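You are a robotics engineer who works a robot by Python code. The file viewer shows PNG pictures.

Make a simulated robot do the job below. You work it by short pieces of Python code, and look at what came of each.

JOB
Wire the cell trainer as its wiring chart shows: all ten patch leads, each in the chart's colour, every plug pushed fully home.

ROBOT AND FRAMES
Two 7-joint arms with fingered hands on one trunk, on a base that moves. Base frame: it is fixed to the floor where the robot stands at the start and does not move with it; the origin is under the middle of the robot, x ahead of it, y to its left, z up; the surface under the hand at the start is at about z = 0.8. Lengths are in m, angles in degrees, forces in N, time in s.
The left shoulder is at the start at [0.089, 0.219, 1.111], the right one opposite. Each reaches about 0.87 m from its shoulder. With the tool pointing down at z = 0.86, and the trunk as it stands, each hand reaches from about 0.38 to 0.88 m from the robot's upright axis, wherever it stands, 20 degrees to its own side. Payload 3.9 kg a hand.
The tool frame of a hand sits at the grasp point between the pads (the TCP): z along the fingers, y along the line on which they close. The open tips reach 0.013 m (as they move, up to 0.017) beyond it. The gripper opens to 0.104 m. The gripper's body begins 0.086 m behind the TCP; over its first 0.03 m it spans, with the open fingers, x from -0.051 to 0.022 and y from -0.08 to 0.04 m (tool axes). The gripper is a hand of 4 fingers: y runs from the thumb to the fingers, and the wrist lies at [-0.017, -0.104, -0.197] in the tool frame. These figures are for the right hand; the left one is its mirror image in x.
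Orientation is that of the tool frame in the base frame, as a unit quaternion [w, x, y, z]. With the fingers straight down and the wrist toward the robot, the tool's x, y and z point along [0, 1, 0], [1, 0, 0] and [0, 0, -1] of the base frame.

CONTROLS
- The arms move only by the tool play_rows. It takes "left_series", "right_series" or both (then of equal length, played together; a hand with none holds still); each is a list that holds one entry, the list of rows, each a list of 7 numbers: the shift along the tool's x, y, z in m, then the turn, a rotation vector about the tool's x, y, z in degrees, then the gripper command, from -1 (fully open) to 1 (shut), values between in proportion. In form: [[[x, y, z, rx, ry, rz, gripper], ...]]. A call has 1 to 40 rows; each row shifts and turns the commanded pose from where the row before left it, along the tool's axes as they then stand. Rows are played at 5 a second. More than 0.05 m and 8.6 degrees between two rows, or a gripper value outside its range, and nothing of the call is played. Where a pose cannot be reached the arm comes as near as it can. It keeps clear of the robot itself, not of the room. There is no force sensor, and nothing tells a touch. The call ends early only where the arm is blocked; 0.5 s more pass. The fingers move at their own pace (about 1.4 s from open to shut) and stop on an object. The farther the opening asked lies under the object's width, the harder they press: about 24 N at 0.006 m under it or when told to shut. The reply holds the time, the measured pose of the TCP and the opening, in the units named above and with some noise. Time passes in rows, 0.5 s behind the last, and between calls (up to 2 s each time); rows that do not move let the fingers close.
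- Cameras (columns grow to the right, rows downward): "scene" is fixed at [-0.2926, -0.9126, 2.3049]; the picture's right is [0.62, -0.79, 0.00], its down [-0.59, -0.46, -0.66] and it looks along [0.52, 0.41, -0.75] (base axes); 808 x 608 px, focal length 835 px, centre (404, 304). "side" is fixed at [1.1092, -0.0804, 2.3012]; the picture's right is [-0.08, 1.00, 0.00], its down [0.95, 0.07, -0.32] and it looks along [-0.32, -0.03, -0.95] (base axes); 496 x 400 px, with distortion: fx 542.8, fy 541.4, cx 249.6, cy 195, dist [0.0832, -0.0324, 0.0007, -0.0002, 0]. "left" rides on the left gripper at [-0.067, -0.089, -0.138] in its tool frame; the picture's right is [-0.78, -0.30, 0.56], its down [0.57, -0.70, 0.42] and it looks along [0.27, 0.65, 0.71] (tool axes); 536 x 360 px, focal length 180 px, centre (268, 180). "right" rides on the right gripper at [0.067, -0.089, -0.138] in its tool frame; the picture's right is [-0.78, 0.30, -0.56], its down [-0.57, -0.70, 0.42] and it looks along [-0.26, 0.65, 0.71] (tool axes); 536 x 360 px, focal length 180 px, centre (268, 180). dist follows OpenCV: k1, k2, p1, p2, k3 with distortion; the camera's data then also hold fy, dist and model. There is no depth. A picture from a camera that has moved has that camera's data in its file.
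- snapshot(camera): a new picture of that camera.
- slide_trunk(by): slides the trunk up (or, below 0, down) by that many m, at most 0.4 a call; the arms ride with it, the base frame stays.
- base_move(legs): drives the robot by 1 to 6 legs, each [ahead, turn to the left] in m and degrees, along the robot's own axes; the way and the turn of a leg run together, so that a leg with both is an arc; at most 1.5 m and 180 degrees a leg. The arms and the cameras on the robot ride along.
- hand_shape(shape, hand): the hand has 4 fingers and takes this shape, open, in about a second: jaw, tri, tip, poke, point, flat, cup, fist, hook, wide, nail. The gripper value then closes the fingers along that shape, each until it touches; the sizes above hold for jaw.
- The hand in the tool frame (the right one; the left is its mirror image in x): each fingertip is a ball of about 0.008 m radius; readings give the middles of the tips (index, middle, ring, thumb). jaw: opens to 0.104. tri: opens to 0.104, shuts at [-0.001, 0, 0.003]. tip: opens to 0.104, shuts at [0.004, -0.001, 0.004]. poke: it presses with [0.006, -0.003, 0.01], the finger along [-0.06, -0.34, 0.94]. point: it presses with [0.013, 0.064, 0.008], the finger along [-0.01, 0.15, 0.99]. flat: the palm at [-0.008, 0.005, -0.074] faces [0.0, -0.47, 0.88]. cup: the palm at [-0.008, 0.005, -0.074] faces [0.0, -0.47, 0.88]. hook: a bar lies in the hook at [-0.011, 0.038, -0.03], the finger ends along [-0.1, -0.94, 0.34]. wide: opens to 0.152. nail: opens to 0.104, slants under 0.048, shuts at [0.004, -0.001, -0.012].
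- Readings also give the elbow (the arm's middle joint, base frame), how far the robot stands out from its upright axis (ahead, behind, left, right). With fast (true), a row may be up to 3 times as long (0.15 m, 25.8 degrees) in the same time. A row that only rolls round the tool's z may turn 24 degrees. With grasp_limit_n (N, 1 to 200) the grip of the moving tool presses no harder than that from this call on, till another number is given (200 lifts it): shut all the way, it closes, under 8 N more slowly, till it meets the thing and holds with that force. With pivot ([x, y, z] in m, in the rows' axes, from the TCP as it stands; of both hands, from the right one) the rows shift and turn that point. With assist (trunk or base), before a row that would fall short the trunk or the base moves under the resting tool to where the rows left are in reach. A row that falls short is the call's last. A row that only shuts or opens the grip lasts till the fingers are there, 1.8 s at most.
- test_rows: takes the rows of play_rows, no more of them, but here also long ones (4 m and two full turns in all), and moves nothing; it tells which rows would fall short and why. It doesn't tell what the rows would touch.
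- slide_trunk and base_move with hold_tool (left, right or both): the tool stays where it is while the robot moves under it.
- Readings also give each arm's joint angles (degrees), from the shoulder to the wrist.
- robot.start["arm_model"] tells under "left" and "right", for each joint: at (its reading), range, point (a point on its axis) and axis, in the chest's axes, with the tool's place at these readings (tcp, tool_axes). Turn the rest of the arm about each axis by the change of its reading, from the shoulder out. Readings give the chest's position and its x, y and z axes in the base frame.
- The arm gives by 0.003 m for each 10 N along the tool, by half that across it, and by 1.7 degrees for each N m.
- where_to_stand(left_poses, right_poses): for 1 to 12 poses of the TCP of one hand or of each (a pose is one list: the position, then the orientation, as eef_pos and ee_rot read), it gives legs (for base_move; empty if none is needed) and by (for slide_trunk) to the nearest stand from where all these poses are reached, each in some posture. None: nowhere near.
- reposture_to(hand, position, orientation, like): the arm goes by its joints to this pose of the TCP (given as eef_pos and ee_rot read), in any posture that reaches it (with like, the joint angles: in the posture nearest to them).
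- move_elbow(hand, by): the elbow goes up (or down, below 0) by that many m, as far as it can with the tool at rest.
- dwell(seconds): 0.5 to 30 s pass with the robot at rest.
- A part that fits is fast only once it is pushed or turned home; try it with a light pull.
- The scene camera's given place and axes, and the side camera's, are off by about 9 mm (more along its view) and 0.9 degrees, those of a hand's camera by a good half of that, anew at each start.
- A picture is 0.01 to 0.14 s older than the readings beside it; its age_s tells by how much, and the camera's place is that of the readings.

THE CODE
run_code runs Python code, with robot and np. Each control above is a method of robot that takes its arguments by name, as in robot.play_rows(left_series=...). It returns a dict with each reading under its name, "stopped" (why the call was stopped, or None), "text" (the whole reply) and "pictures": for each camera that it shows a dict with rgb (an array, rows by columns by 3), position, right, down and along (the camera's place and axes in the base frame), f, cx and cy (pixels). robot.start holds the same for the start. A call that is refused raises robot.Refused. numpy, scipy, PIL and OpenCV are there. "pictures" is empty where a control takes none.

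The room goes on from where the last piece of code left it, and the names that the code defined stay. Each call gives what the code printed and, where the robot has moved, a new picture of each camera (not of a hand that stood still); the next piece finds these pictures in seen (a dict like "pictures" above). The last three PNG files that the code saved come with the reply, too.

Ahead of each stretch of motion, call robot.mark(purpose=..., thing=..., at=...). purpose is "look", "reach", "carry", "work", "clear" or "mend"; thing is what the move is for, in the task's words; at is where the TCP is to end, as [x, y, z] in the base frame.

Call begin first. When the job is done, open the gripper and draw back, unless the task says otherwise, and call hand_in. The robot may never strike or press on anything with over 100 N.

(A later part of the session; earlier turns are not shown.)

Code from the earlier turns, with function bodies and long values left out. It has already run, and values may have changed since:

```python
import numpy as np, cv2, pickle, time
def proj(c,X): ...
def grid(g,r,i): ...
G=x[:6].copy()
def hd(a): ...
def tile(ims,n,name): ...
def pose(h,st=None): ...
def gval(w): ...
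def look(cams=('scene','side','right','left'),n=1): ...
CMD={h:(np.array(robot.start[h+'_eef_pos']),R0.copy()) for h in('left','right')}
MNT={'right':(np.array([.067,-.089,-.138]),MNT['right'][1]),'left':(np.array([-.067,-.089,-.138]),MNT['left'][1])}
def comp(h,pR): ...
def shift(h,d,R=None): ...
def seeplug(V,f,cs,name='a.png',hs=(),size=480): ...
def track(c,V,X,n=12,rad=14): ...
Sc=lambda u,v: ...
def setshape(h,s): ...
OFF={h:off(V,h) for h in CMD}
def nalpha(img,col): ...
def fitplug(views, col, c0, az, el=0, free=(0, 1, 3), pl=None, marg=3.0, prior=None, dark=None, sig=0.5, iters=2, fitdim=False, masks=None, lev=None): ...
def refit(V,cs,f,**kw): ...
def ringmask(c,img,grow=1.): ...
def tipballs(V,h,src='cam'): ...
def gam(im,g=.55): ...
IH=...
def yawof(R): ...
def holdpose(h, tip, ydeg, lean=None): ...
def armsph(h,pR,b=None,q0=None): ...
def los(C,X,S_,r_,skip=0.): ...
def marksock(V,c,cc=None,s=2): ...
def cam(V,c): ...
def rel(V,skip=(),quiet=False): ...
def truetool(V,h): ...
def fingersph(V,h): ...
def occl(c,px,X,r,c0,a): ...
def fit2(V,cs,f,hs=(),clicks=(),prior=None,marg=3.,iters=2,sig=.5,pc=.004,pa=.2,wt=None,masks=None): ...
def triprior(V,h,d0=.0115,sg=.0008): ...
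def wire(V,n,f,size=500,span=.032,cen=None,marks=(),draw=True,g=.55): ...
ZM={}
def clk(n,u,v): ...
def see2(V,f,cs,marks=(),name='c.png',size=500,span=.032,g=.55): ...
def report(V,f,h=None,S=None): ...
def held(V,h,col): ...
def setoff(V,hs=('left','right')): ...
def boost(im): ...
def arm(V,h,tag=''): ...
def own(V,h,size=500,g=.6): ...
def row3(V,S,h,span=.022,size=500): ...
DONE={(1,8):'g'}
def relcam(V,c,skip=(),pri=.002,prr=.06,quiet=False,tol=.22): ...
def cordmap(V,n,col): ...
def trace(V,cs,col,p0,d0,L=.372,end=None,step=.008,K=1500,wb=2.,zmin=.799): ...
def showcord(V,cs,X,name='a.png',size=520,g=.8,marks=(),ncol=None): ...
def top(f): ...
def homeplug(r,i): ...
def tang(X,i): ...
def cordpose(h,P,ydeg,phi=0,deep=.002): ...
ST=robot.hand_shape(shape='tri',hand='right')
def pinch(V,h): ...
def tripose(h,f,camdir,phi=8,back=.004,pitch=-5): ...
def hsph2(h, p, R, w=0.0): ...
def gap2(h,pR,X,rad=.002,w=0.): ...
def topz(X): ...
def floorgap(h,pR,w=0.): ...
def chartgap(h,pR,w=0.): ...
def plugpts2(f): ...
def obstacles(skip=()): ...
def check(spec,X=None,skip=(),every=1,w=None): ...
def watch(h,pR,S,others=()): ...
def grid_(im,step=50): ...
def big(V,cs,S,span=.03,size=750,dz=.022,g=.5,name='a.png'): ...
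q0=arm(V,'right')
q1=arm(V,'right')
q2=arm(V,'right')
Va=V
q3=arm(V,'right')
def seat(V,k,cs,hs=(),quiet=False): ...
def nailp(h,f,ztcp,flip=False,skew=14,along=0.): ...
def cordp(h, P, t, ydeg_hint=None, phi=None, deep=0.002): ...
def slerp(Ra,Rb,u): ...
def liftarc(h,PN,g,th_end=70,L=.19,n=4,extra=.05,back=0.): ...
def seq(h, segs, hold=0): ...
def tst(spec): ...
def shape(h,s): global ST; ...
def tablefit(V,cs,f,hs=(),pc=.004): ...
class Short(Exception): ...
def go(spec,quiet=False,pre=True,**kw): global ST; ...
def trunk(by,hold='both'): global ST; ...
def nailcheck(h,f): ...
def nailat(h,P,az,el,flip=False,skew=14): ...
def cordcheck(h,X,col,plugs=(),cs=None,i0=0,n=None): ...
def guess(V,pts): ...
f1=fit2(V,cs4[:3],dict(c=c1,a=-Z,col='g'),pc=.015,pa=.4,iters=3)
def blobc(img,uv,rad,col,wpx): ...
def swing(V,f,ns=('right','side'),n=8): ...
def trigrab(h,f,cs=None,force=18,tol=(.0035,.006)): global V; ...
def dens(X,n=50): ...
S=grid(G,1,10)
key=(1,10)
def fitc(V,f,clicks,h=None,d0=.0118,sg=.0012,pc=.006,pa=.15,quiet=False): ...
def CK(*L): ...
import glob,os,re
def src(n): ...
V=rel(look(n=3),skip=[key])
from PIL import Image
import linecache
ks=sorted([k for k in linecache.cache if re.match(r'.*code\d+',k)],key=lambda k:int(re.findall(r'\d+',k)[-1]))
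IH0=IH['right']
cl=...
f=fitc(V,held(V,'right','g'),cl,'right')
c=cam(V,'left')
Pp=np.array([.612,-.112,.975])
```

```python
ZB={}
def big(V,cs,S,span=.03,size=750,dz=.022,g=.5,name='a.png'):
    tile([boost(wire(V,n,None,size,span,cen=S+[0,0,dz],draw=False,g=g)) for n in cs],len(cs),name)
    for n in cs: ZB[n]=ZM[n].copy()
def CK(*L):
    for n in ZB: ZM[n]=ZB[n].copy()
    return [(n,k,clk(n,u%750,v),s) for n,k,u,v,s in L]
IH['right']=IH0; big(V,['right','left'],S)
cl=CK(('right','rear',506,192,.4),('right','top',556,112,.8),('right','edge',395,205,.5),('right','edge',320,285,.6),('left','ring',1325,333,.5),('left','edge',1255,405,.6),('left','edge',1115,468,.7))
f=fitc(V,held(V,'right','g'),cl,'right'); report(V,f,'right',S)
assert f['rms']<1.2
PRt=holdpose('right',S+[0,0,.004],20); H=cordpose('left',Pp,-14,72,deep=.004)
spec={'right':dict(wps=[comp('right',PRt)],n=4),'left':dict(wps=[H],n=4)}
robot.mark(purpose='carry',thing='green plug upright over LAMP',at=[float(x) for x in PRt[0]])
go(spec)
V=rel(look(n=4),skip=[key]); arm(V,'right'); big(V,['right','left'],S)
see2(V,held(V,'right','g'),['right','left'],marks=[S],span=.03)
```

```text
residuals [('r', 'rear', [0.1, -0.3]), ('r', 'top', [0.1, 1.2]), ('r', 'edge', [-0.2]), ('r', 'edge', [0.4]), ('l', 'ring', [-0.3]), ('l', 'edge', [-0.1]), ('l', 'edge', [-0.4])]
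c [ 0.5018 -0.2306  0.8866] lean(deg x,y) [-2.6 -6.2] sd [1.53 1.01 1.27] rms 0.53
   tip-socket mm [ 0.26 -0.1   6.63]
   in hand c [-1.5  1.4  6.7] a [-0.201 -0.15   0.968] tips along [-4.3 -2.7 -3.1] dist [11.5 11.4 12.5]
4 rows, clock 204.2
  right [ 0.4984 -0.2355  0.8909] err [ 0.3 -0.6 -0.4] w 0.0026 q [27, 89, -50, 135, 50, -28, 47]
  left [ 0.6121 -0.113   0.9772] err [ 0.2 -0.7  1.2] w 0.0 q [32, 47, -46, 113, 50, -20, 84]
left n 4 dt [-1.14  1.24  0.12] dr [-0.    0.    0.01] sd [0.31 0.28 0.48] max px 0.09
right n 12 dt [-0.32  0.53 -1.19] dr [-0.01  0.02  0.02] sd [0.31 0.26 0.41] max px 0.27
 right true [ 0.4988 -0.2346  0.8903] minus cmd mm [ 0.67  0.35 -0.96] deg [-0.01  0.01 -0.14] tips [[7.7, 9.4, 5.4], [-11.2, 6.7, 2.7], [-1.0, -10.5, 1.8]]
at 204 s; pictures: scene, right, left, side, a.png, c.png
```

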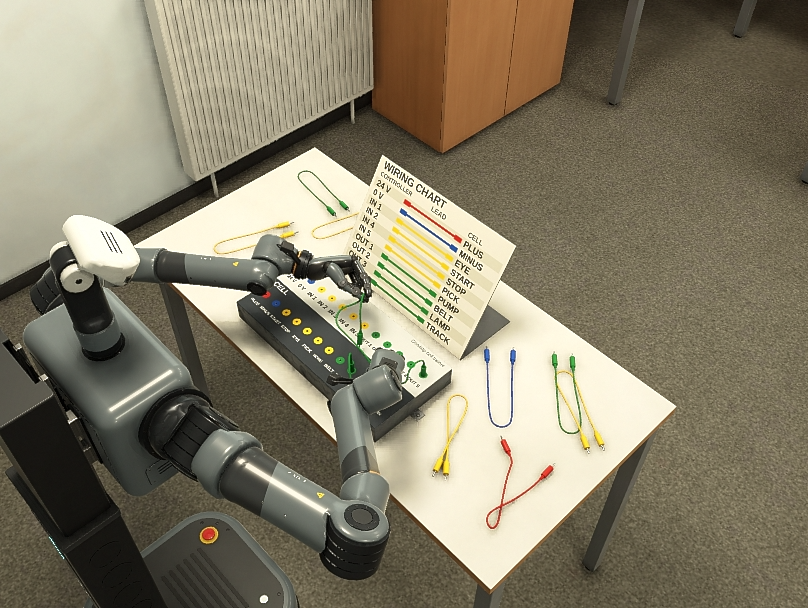

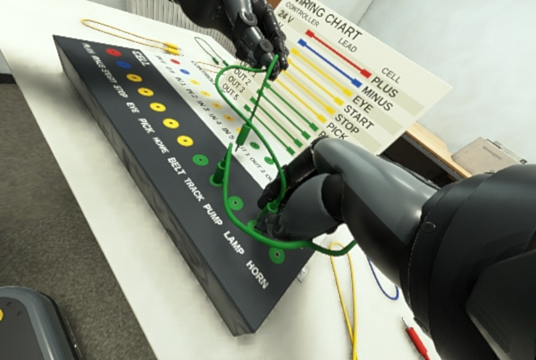

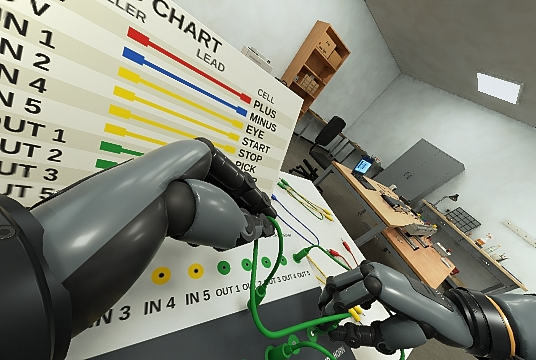

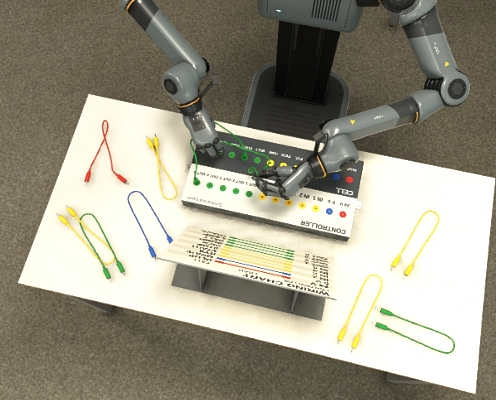

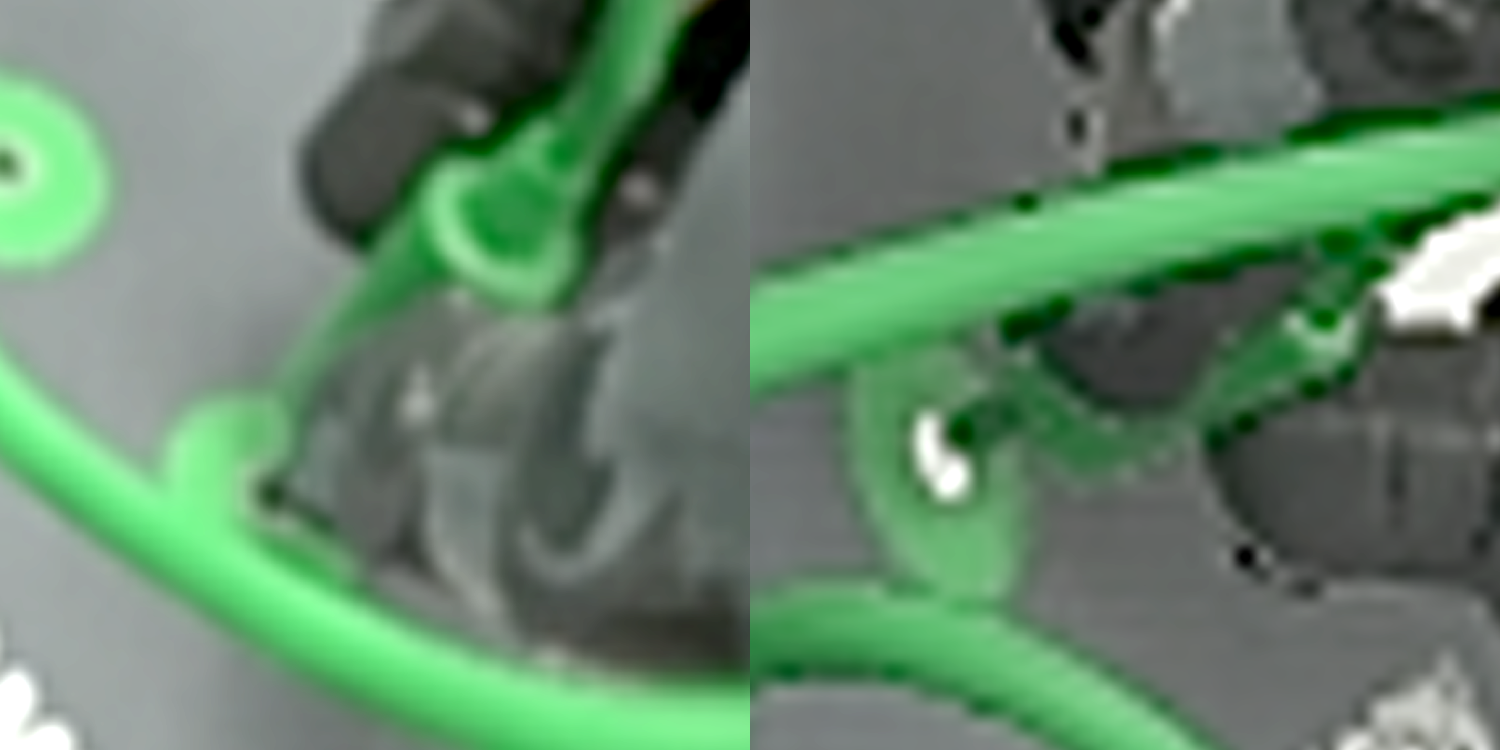

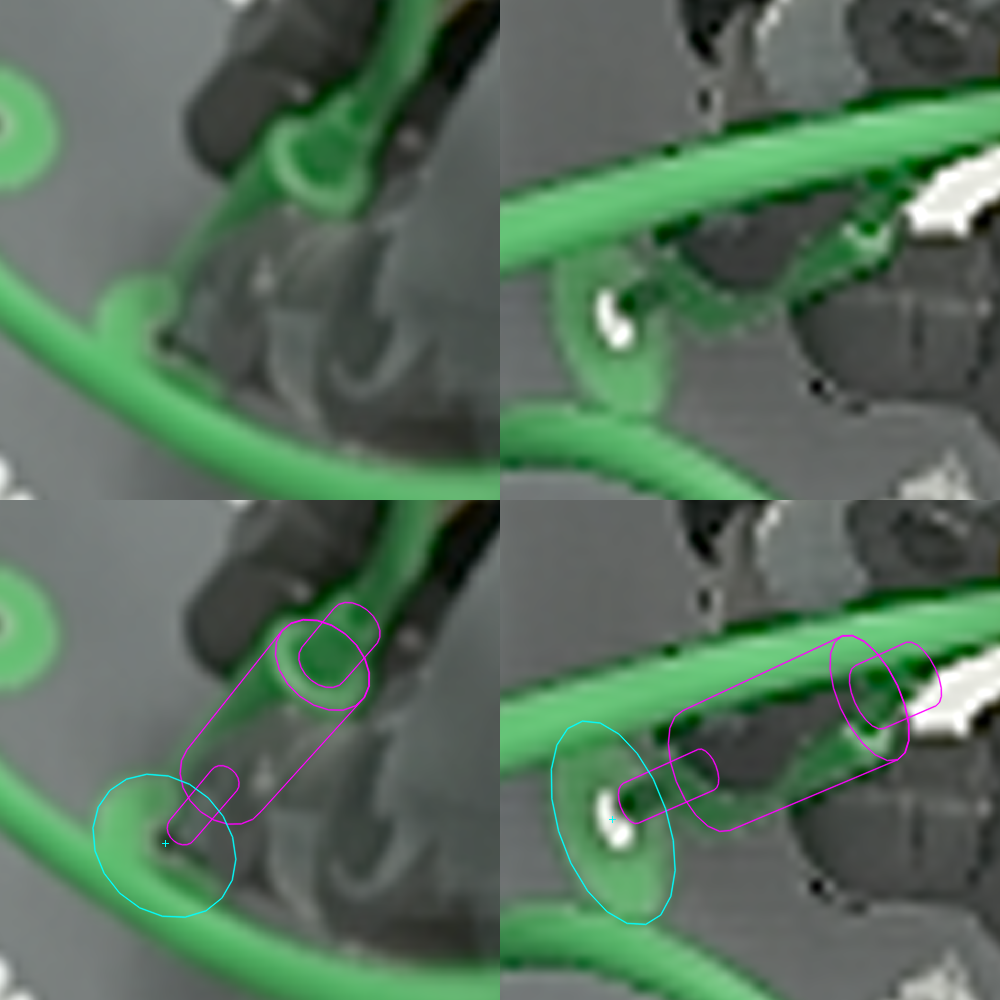

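```python
cl=CK(('right','rear',501,233,.4),('right','top',555,150,.8),('right','edge',390,243,.5),('right','edge',310,345,.6),('left','ring',1322,345,.5),('left','edge',1265,402,.6),('left','edge',1125,468,.6),('left','axis',985,418,.5),('left','axis',960,432,.6))
f=fitc(V,held(V,'right','g'),cl,'right'); report(V,f,'right',S)
see2(V,f,['right','left'],marks=[S],span=.03)
```

```text
residuals [('r', 'rear', [0.1, -0.4]), ('r', 'top', [-0.3, 1.4]), ('r', 'edge', [0.0]), ('r', 'edge', [0.2]), ('l', 'ring', [-0.1]), ('l', 'edge', [-0.3]), ('l', 'edge', [0.0]), ('l', 'axis', [-0.1]), ('l', 'axis', [-0.0])]
c [ 0.5011 -0.2339  0.8833] lean(deg x,y) [-0.1 -0.9] sd [0.55 0.93 0.96] rms 0.50
   tip-socket mm [ 0.68 -0.8   3.14]
   in hand c [-1.6  1.3  7.1] a [-0.214 -0.156  0.964] tips along [-4.9 -3.  -3.4] dist [11.4 11.5 12.5]
at 204 s; pictures: c.png
```

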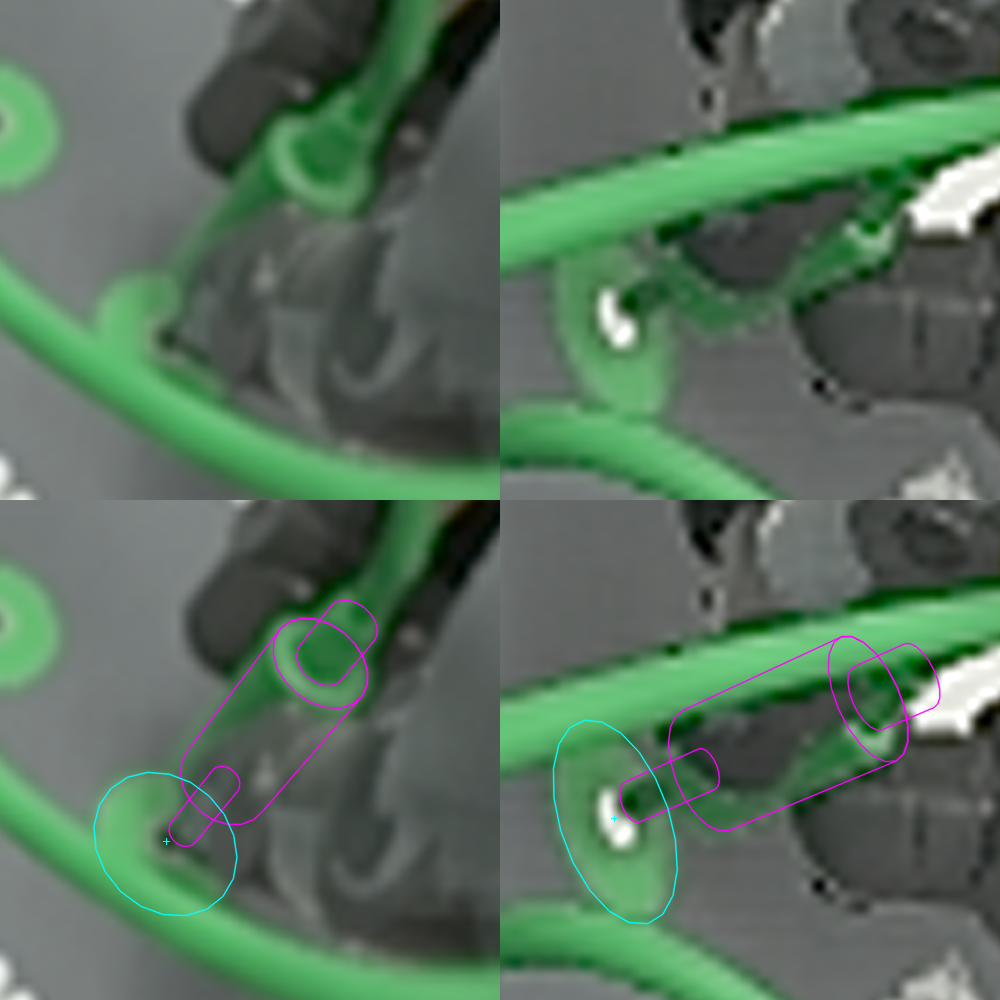

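```python
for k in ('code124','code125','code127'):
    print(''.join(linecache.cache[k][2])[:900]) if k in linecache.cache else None
def lag(h): return (pose(h)[0]-CMD[h][0])*1e3
def enter(h,f,S,thing,w=(1,1)):
    global V,Va,q0,q1
    q0=truetool(V,h)[0]; d=S-f['tip']; d[:2]*=w; Va=V; l0=q0-CMD[h][0]
    robot.mark(purpose='work',thing=thing,at=[float(x) for x in q0+d-[0,0,.0135]])
    go({h:dict(wps=[shift(h,[d[0],d[1],min(d[2]+.002,-.0005)]),shift(h,[d[0],d[1],d[2]-.004])],v=.0025,ramp=1)},quiet=True)
    V=rel(look(n=2),skip=[key],quiet=True); q1=truetool(V,h)[0]; lg=(q1-CMD[h][0]-l0)*1e3
    print('moved',((q1-q0)*1e3).round(1),'lag',lg.round(1)); return lg
lg=enter('right',f,S,'green plug into LAMP',w=(1,.7))
see2(V,held(V,'right','g'),['right','left'],[S],span=.026,g=.5)
```

```text
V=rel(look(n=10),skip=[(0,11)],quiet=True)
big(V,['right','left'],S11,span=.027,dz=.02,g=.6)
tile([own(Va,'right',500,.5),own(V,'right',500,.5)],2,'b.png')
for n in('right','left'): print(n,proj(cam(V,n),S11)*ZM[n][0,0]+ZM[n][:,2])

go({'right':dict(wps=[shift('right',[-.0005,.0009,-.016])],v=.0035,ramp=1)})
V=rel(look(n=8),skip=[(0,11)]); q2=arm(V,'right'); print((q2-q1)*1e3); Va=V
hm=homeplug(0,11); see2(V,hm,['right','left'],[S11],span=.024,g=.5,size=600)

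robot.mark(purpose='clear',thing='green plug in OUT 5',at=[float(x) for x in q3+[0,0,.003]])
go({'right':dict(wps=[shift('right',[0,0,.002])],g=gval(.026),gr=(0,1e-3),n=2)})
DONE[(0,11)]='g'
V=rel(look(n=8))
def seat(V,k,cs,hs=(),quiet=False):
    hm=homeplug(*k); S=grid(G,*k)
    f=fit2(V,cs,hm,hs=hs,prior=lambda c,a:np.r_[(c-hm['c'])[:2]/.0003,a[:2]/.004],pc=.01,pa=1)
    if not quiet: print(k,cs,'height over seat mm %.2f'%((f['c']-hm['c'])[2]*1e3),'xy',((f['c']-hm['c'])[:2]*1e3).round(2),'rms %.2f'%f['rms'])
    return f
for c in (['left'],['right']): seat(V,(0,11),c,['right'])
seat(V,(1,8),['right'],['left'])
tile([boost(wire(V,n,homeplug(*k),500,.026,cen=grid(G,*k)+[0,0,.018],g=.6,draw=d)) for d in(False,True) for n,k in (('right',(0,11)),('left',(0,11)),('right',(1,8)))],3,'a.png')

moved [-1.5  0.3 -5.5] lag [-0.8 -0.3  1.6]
at 205 s; pictures: scene, right, side, c.png
```

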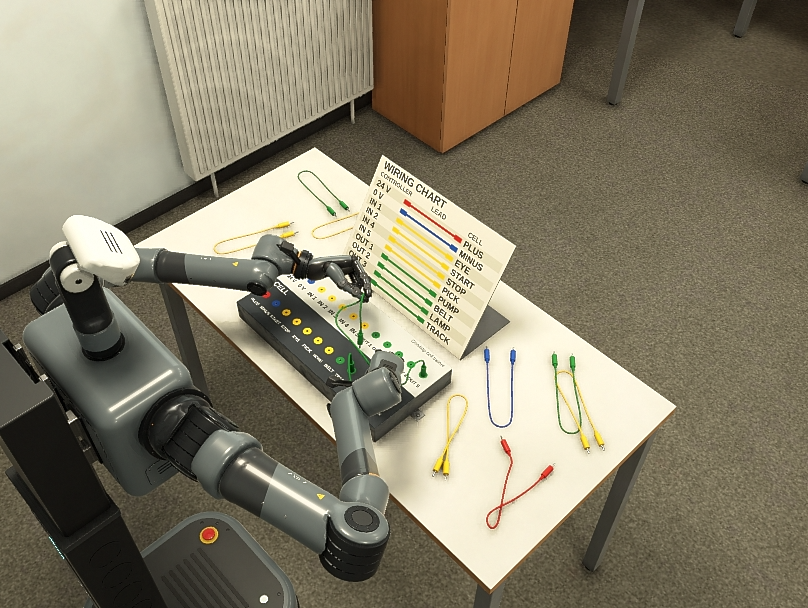

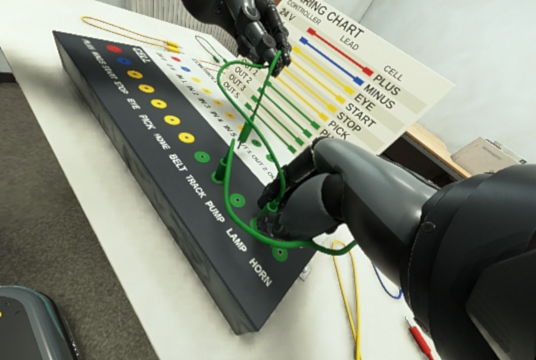

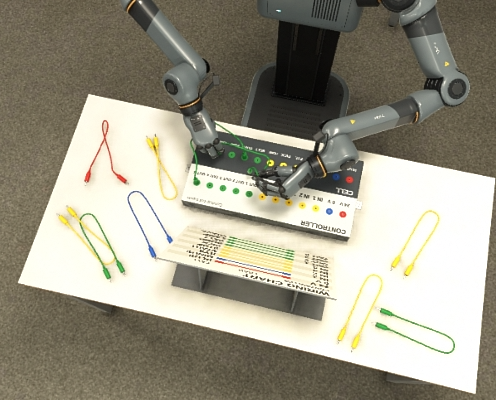

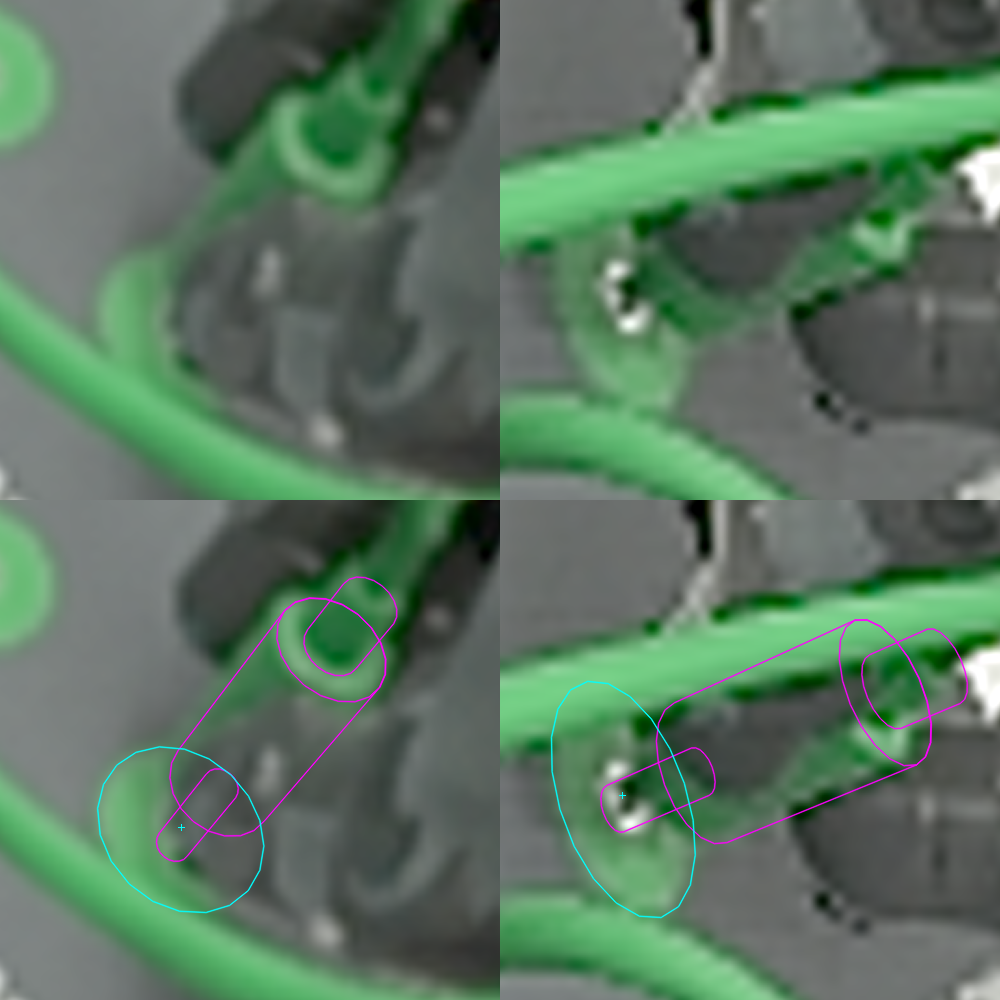

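```python
def press(h,dxy=(0,0),dz=.016):
    global V,Va,q2,l2
    l0=q1-CMD[h][0]
    go({h:dict(wps=[shift(h,[dxy[0],dxy[1],-dz])],v=.0035,ramp=1)},quiet=True)
    V=rel(look(n=3),skip=[key],quiet=True); q2=truetool(V,h)[0]; Va=V
    print('pressed: moved',((q2-q1)*1e3).round(1),'tcp z',q2[2].round(4),'true-cmd',((q2-CMD[h][0])*1e3).round(1),'tips',np.round(np.array(ST[h+'_fingertips'])[[0,1,3]]*1e3,1).tolist())
def pull(h,thing,up=.0028):
    global V,q3
    robot.mark(purpose='work',thing='light pull on the '+thing,at=[float(x) for x in q2+[0,0,.002]])
    go({h:dict(wps=[shift(h,[0,0,q2[2]-OFF[h][0][2]-CMD[h][0][2]+up])],v=.004,ramp=1)},quiet=True)
    V=rel(look(n=3),skip=[key],quiet=True); q3=truetool(V,h)[0]
    print('pull: rose',((q3-q2)*1e3).round(1),'true-cmd-off',((q3-CMD[h][0]-OFF[h][0])*1e3).round(1))
print(OFF['right'][0])
press('right',(.0003,0))
see2(V,homeplug(*key),['right','left'],[S],span=.024,g=.5,size=500)
```

```text
[-0.0001  0.0008 -0.0005]
pressed: moved [  1.3   0.  -10.5] tcp z 0.8744 true-cmd [0.8 0.1 6.2] tips [[8.1, 9.3, 4.8], [-11.8, 5.0, 2.8], [-1.0, -9.7, 2.7]]
at 207 s; pictures: scene, right, side, c.png
```

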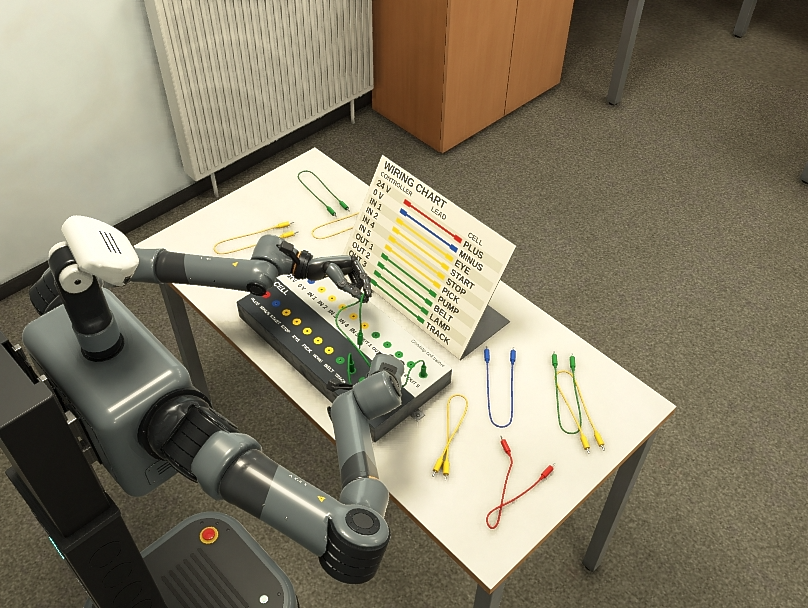

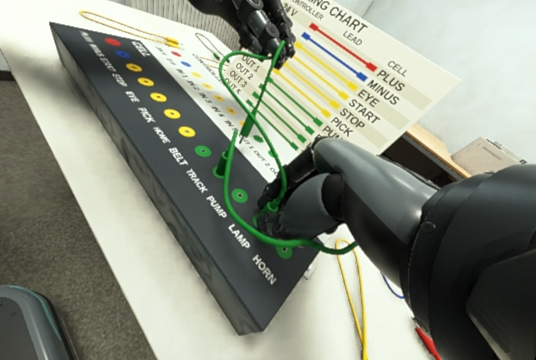

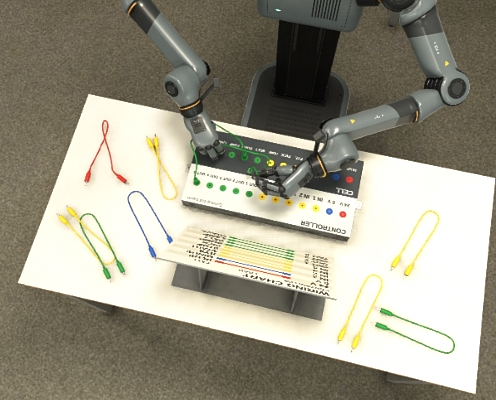

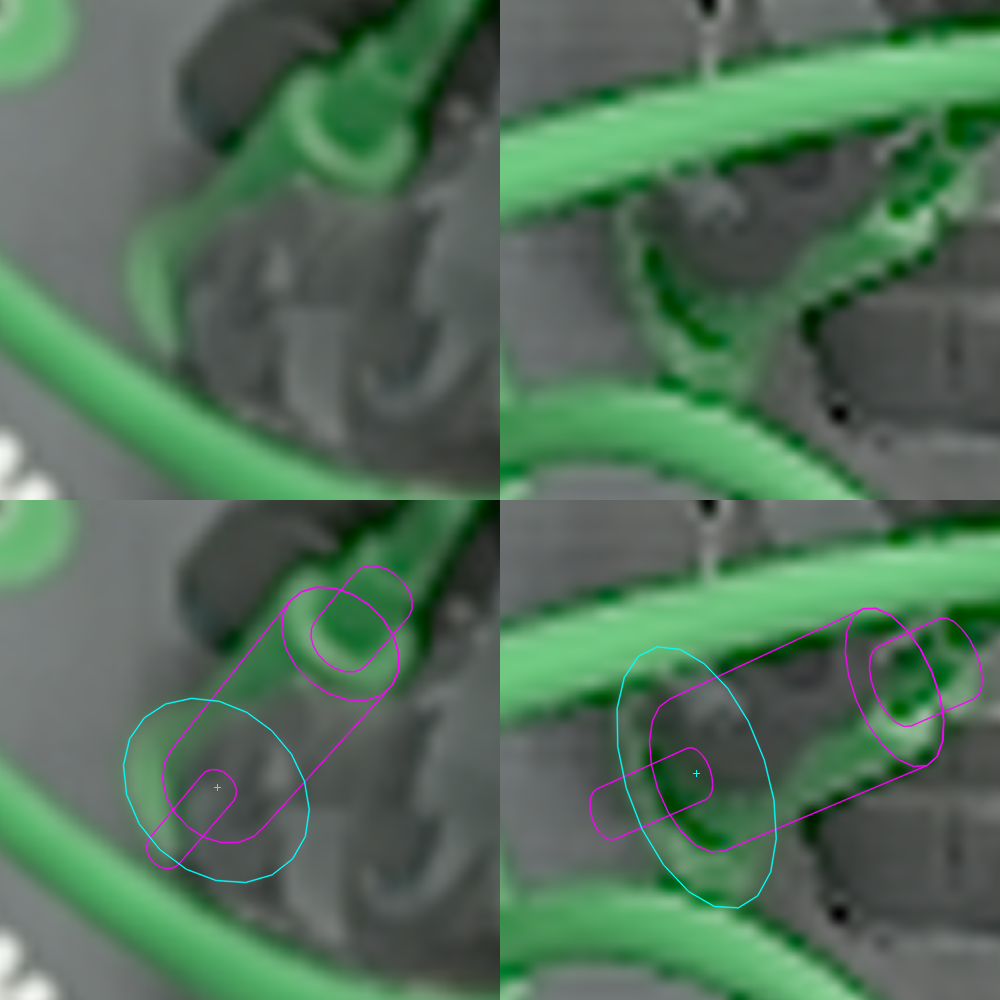

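```python
V=rel(look(n=10),skip=[key])
hm=homeplug(*key)
tile([boost(wire(V,n,hm,700,.02,cen=S+[0,0,.02],g=.6,draw=d,marks=[S] if d else [])) for d in(False,True) for n in ('right','left')],2,'a.png')
for n in('right','left'): ZB[n]=ZM[n].copy(); print(n,[ (proj(cam(V,n),S+[0,0,.0272+dz])*ZM[n][0,0]+ZM[n][:,2]).round() for dz in(0,.001,.002)])
hm2=homeplug(1,8); tile([boost(wire(V,'right',hm2,600,.022,cen=grid(G,1,8)+[0,0,.02],g=.6,draw=d)) for d in(False,True)],2,'b.png')
```

```text
left n 4 dt [ 0.07  1.86 -0.73] dr [0.   0.   0.01] sd [0.31 0.28 0.48] max px 0.11
right n 10 dt [1.18 1.79 0.26] dr [-0.03 -0.01 -0.04] sd [0.29 0.22 0.33] max px 0.22
right [array([406., 283.]), array([414., 274.]), array([422., 264.])]
left [array([439., 310.]), array([451., 304.]), array([464., 299.])]
at 207 s; pictures: a.png, b.png
```

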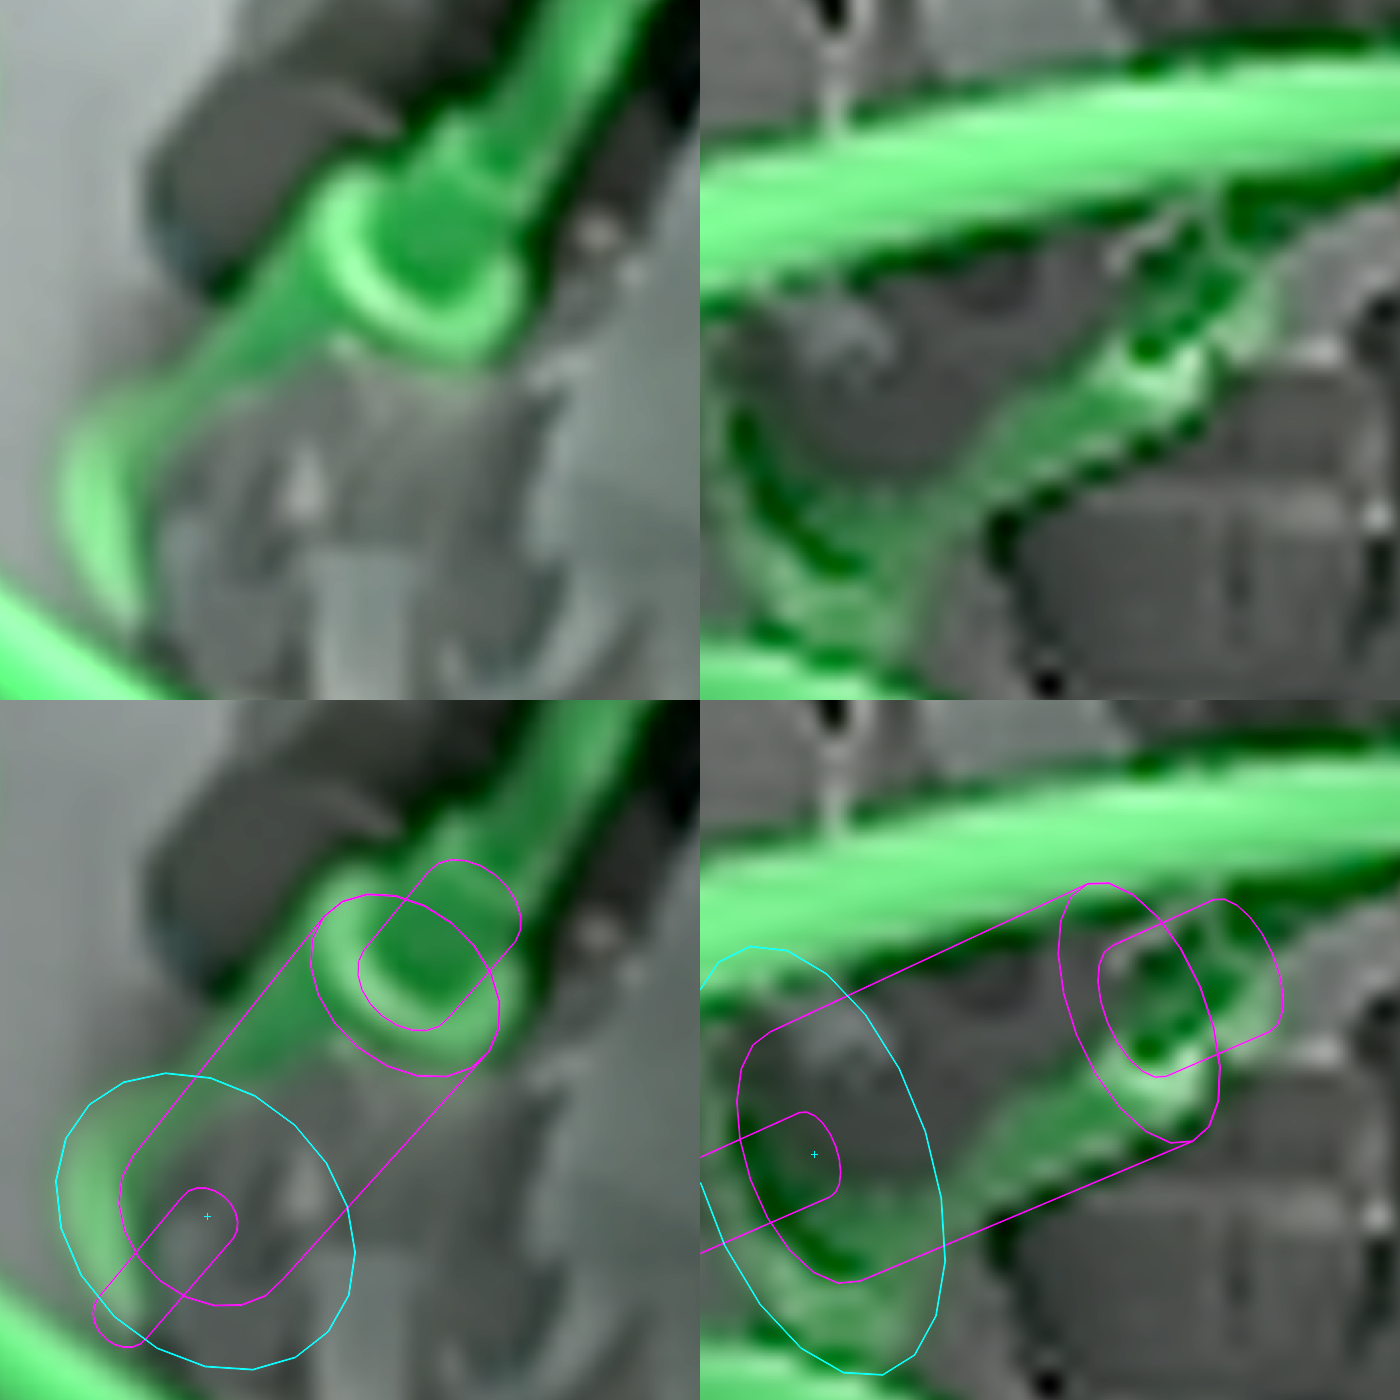

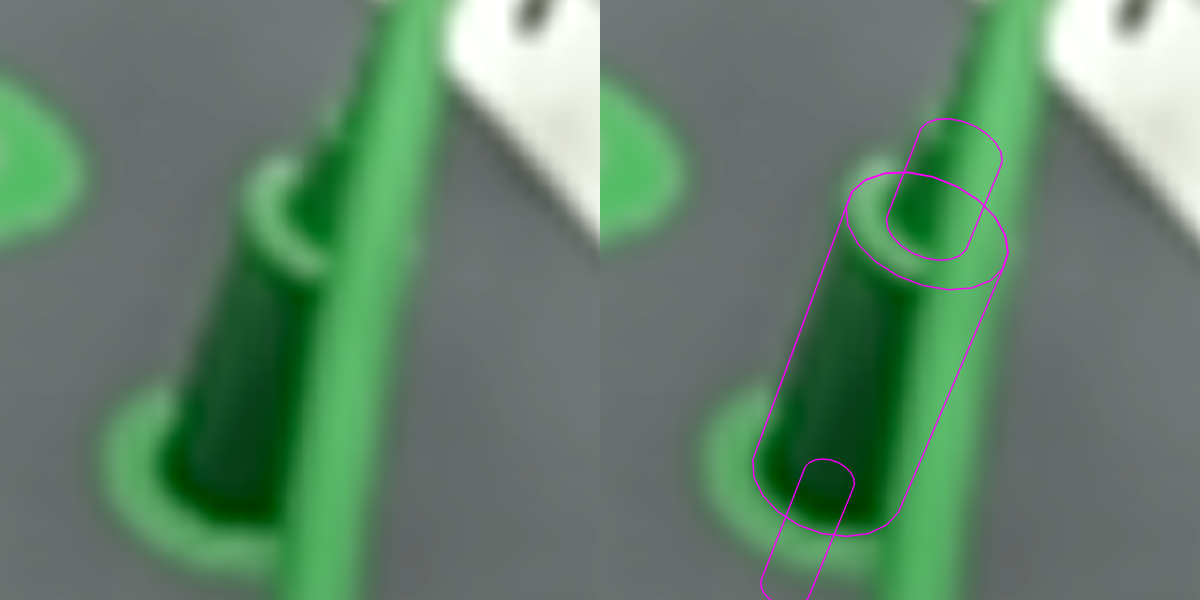

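```python
q1=q2; Vb=V
press('right',(0,0),.004)
V=rel(look(n=10),skip=[key]); arm(V,'right')
tile([boost(wire(X_,n,hm,600,.02,cen=S+[0,0,.02],g=.6,draw=True,marks=[S])) for X_ in(Vb,V) for n in ('right','left')],2,'a.png')
```

```text
pressed: moved [-0.3 -0.4 -0.2] tcp z 0.8741 true-cmd [ 0.5 -0.3 10. ] tips [[8.1, 9.3, 4.8], [-11.8, 5.0, 2.8], [-1.0, -9.7, 2.7]]
left n 4 dt [ 0.45  0.03 -0.17] dr [ 0. -0. -0.] sd [0.32 0.28 0.48] max px 0.12
right n 9 dt [ 0.86  0.43 -0.74] dr [ 0.   -0.02 -0.03] sd [0.28 0.21 0.32] max px 0.22
 right true [ 0.4983 -0.2347  0.8742] minus cmd mm [ 0.53 -0.31  9.99] deg [-0.07 -0.47  0.08] tips [[8.1, 9.3, 4.8], [-11.8, 5.0, 2.8], [-1.0, -9.7, 2.7]]
at 207 s; pictures: scene, side, a.png
```

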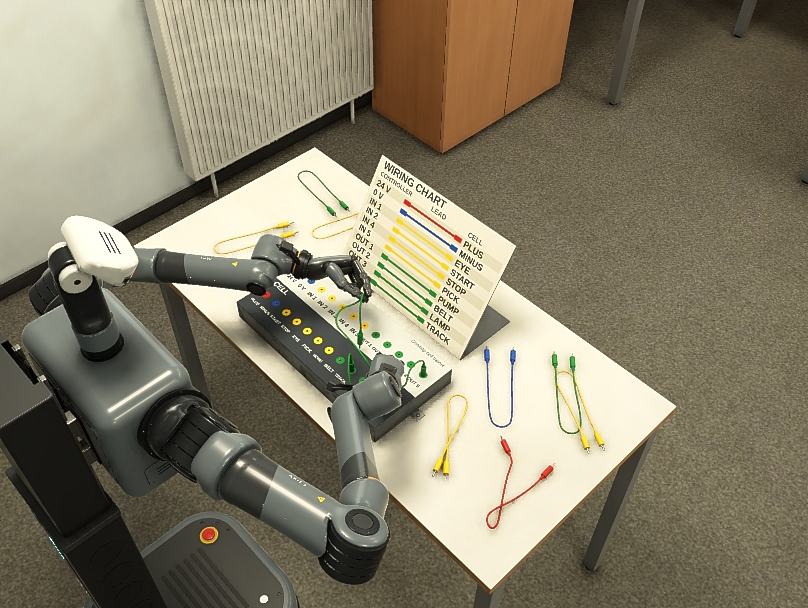

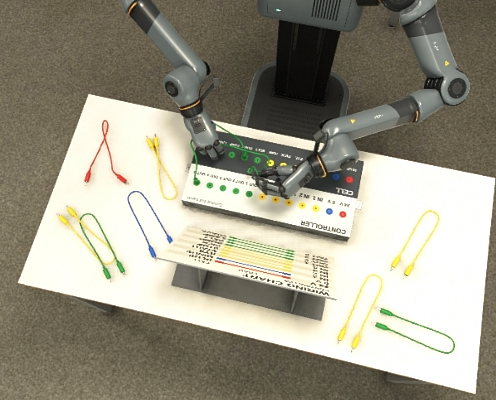

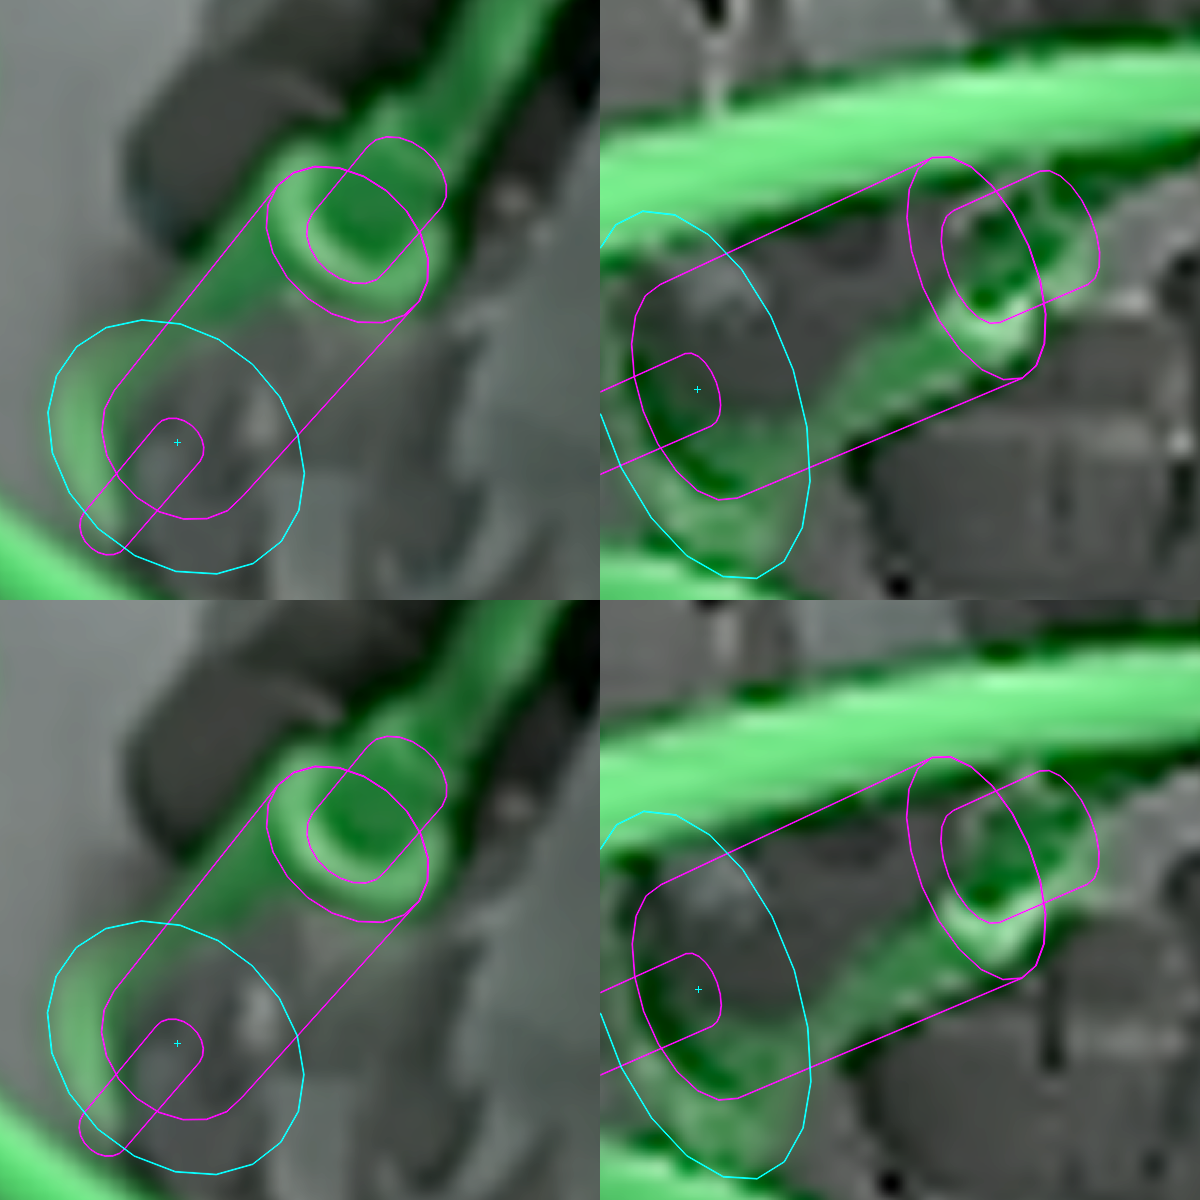

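```python
Va=V; pull('right','green plug in LAMP')
V=rel(look(n=8),skip=[key]); arm(V,'right')
tile([boost(wire(X_,n,hm,500,.02,cen=S+[0,0,.02],g=.6,draw=True,marks=[S])) for X_ in(Va,V) for n in ('right','left')],2,'a.png')
```

```text
pull: rose [-0.5 -0.4  1.2] true-cmd-off [ 0.1 -1.5 -1.6]
left n 4 dt [-1.31  1.91  1.14] dr [ 0.01  0.   -0.03] sd [0.33 0.29 0.53] max px 0.12
right n 11 dt [-0.17  0.25  1.29] dr [-0.03 -0.01  0.06] sd [0.28 0.19 0.32] max px 0.14
 right true [ 0.4978 -0.2351  0.8754] minus cmd mm [ 0.04 -0.68 -2.05] deg [-0.15  0.21 -0.26] tips [[8.3, 10.2, 4.8], [-11.8, 5.0, 2.8], [-1.0, -9.7, 2.7]]
at 208 s; pictures: scene, side, a.png
```

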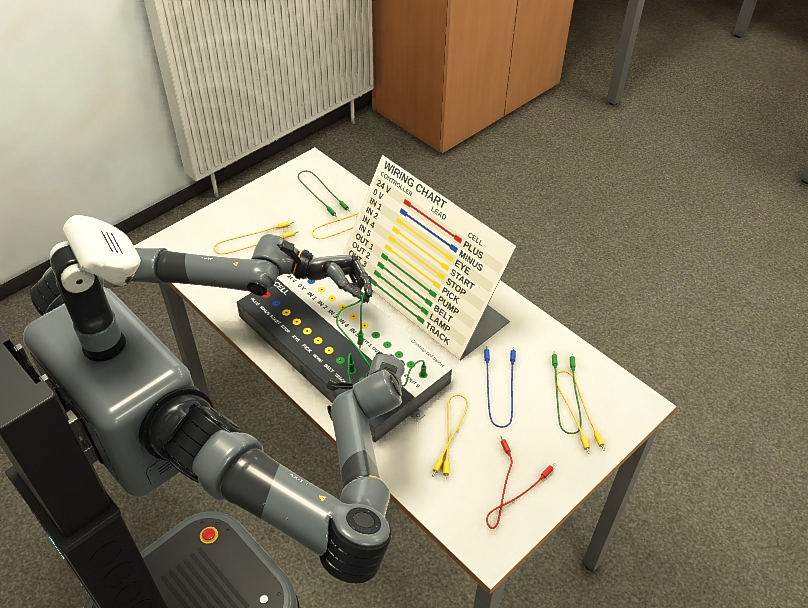

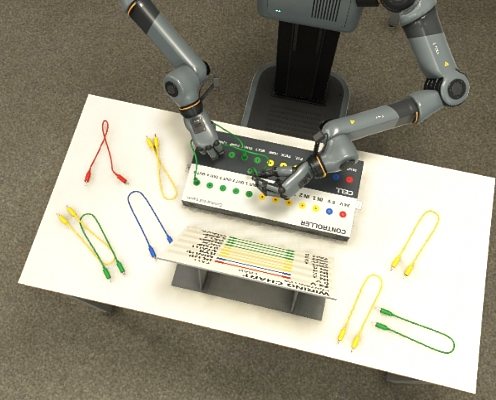

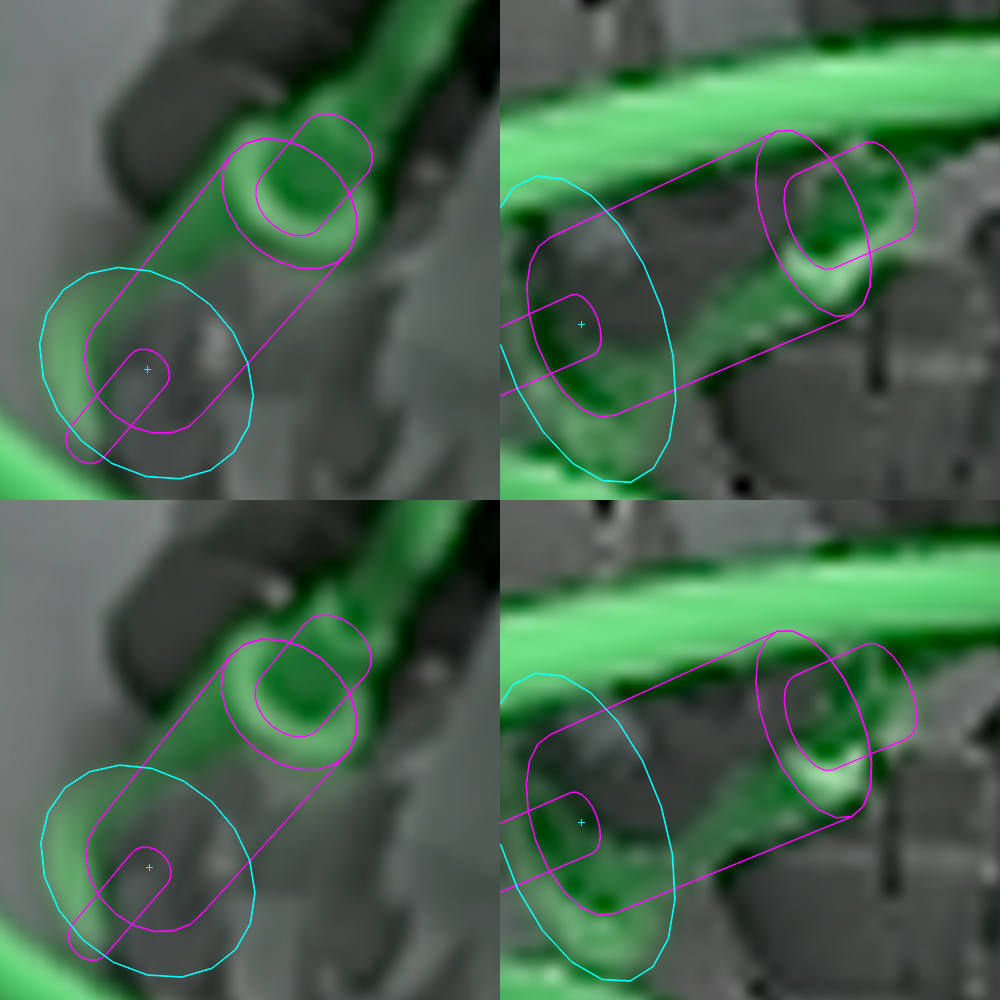

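```python
def letgo(h,col,thing):
    robot.mark(purpose='clear',thing=thing,at=[float(x) for x in q3+[0,0,.003]])
    go({h:dict(wps=[shift(h,[0,0,.001])],g=gval(.026),gr=(0,1e-3),n=2)},quiet=True); DONE[key]=col
letgo('right','g','green plug in LAMP')
V=rel(look(n=6)); setoff(V)
for c in (['left'],['right']): seat(V,key,c,['right'])
P_=pinch(V,'left'); print(P_,f1['c'])
tile([boost(wire(V,n,hm,500,.024,cen=S+[0,0,.02],g=.6,draw=d)) for d in(False,True) for n in ('right','left')],2,'a.png')
tile([cv2.resize(gam(V[n]['rgbf'],.7)[y0:y0+h_,x0:x0+h_],(600,600),interpolation=cv2.INTER_CUBIC) for n,x0,y0,h_ in(('right',170,20,250),('left',200,170,190),('scene',310,270,130))],3,'b.png')
```

```text
left n 4 dt [-0.23 -0.3  -0.26] dr [-0.  0.  0.] sd [0.32 0.28 0.49] max px 0.16
right n 8 dt [ 0.34 -0.35 -0.81] dr [-0.03  0.02  0.01] sd [0.33 0.32 0.42] max px 0.11
(1, 10) ['left'] height over seat mm -2.90 xy [ 0.89 -0.01] rms 0.22
(1, 10) ['right'] height over seat mm 8.65 xy [-0.12  0.28] rms 0.18
[ 0.6122 -0.1161  0.9741] [ 0.5778 -0.1005  1.0645]
at 209 s; pictures: scene, right, side, a.png, b.png
```

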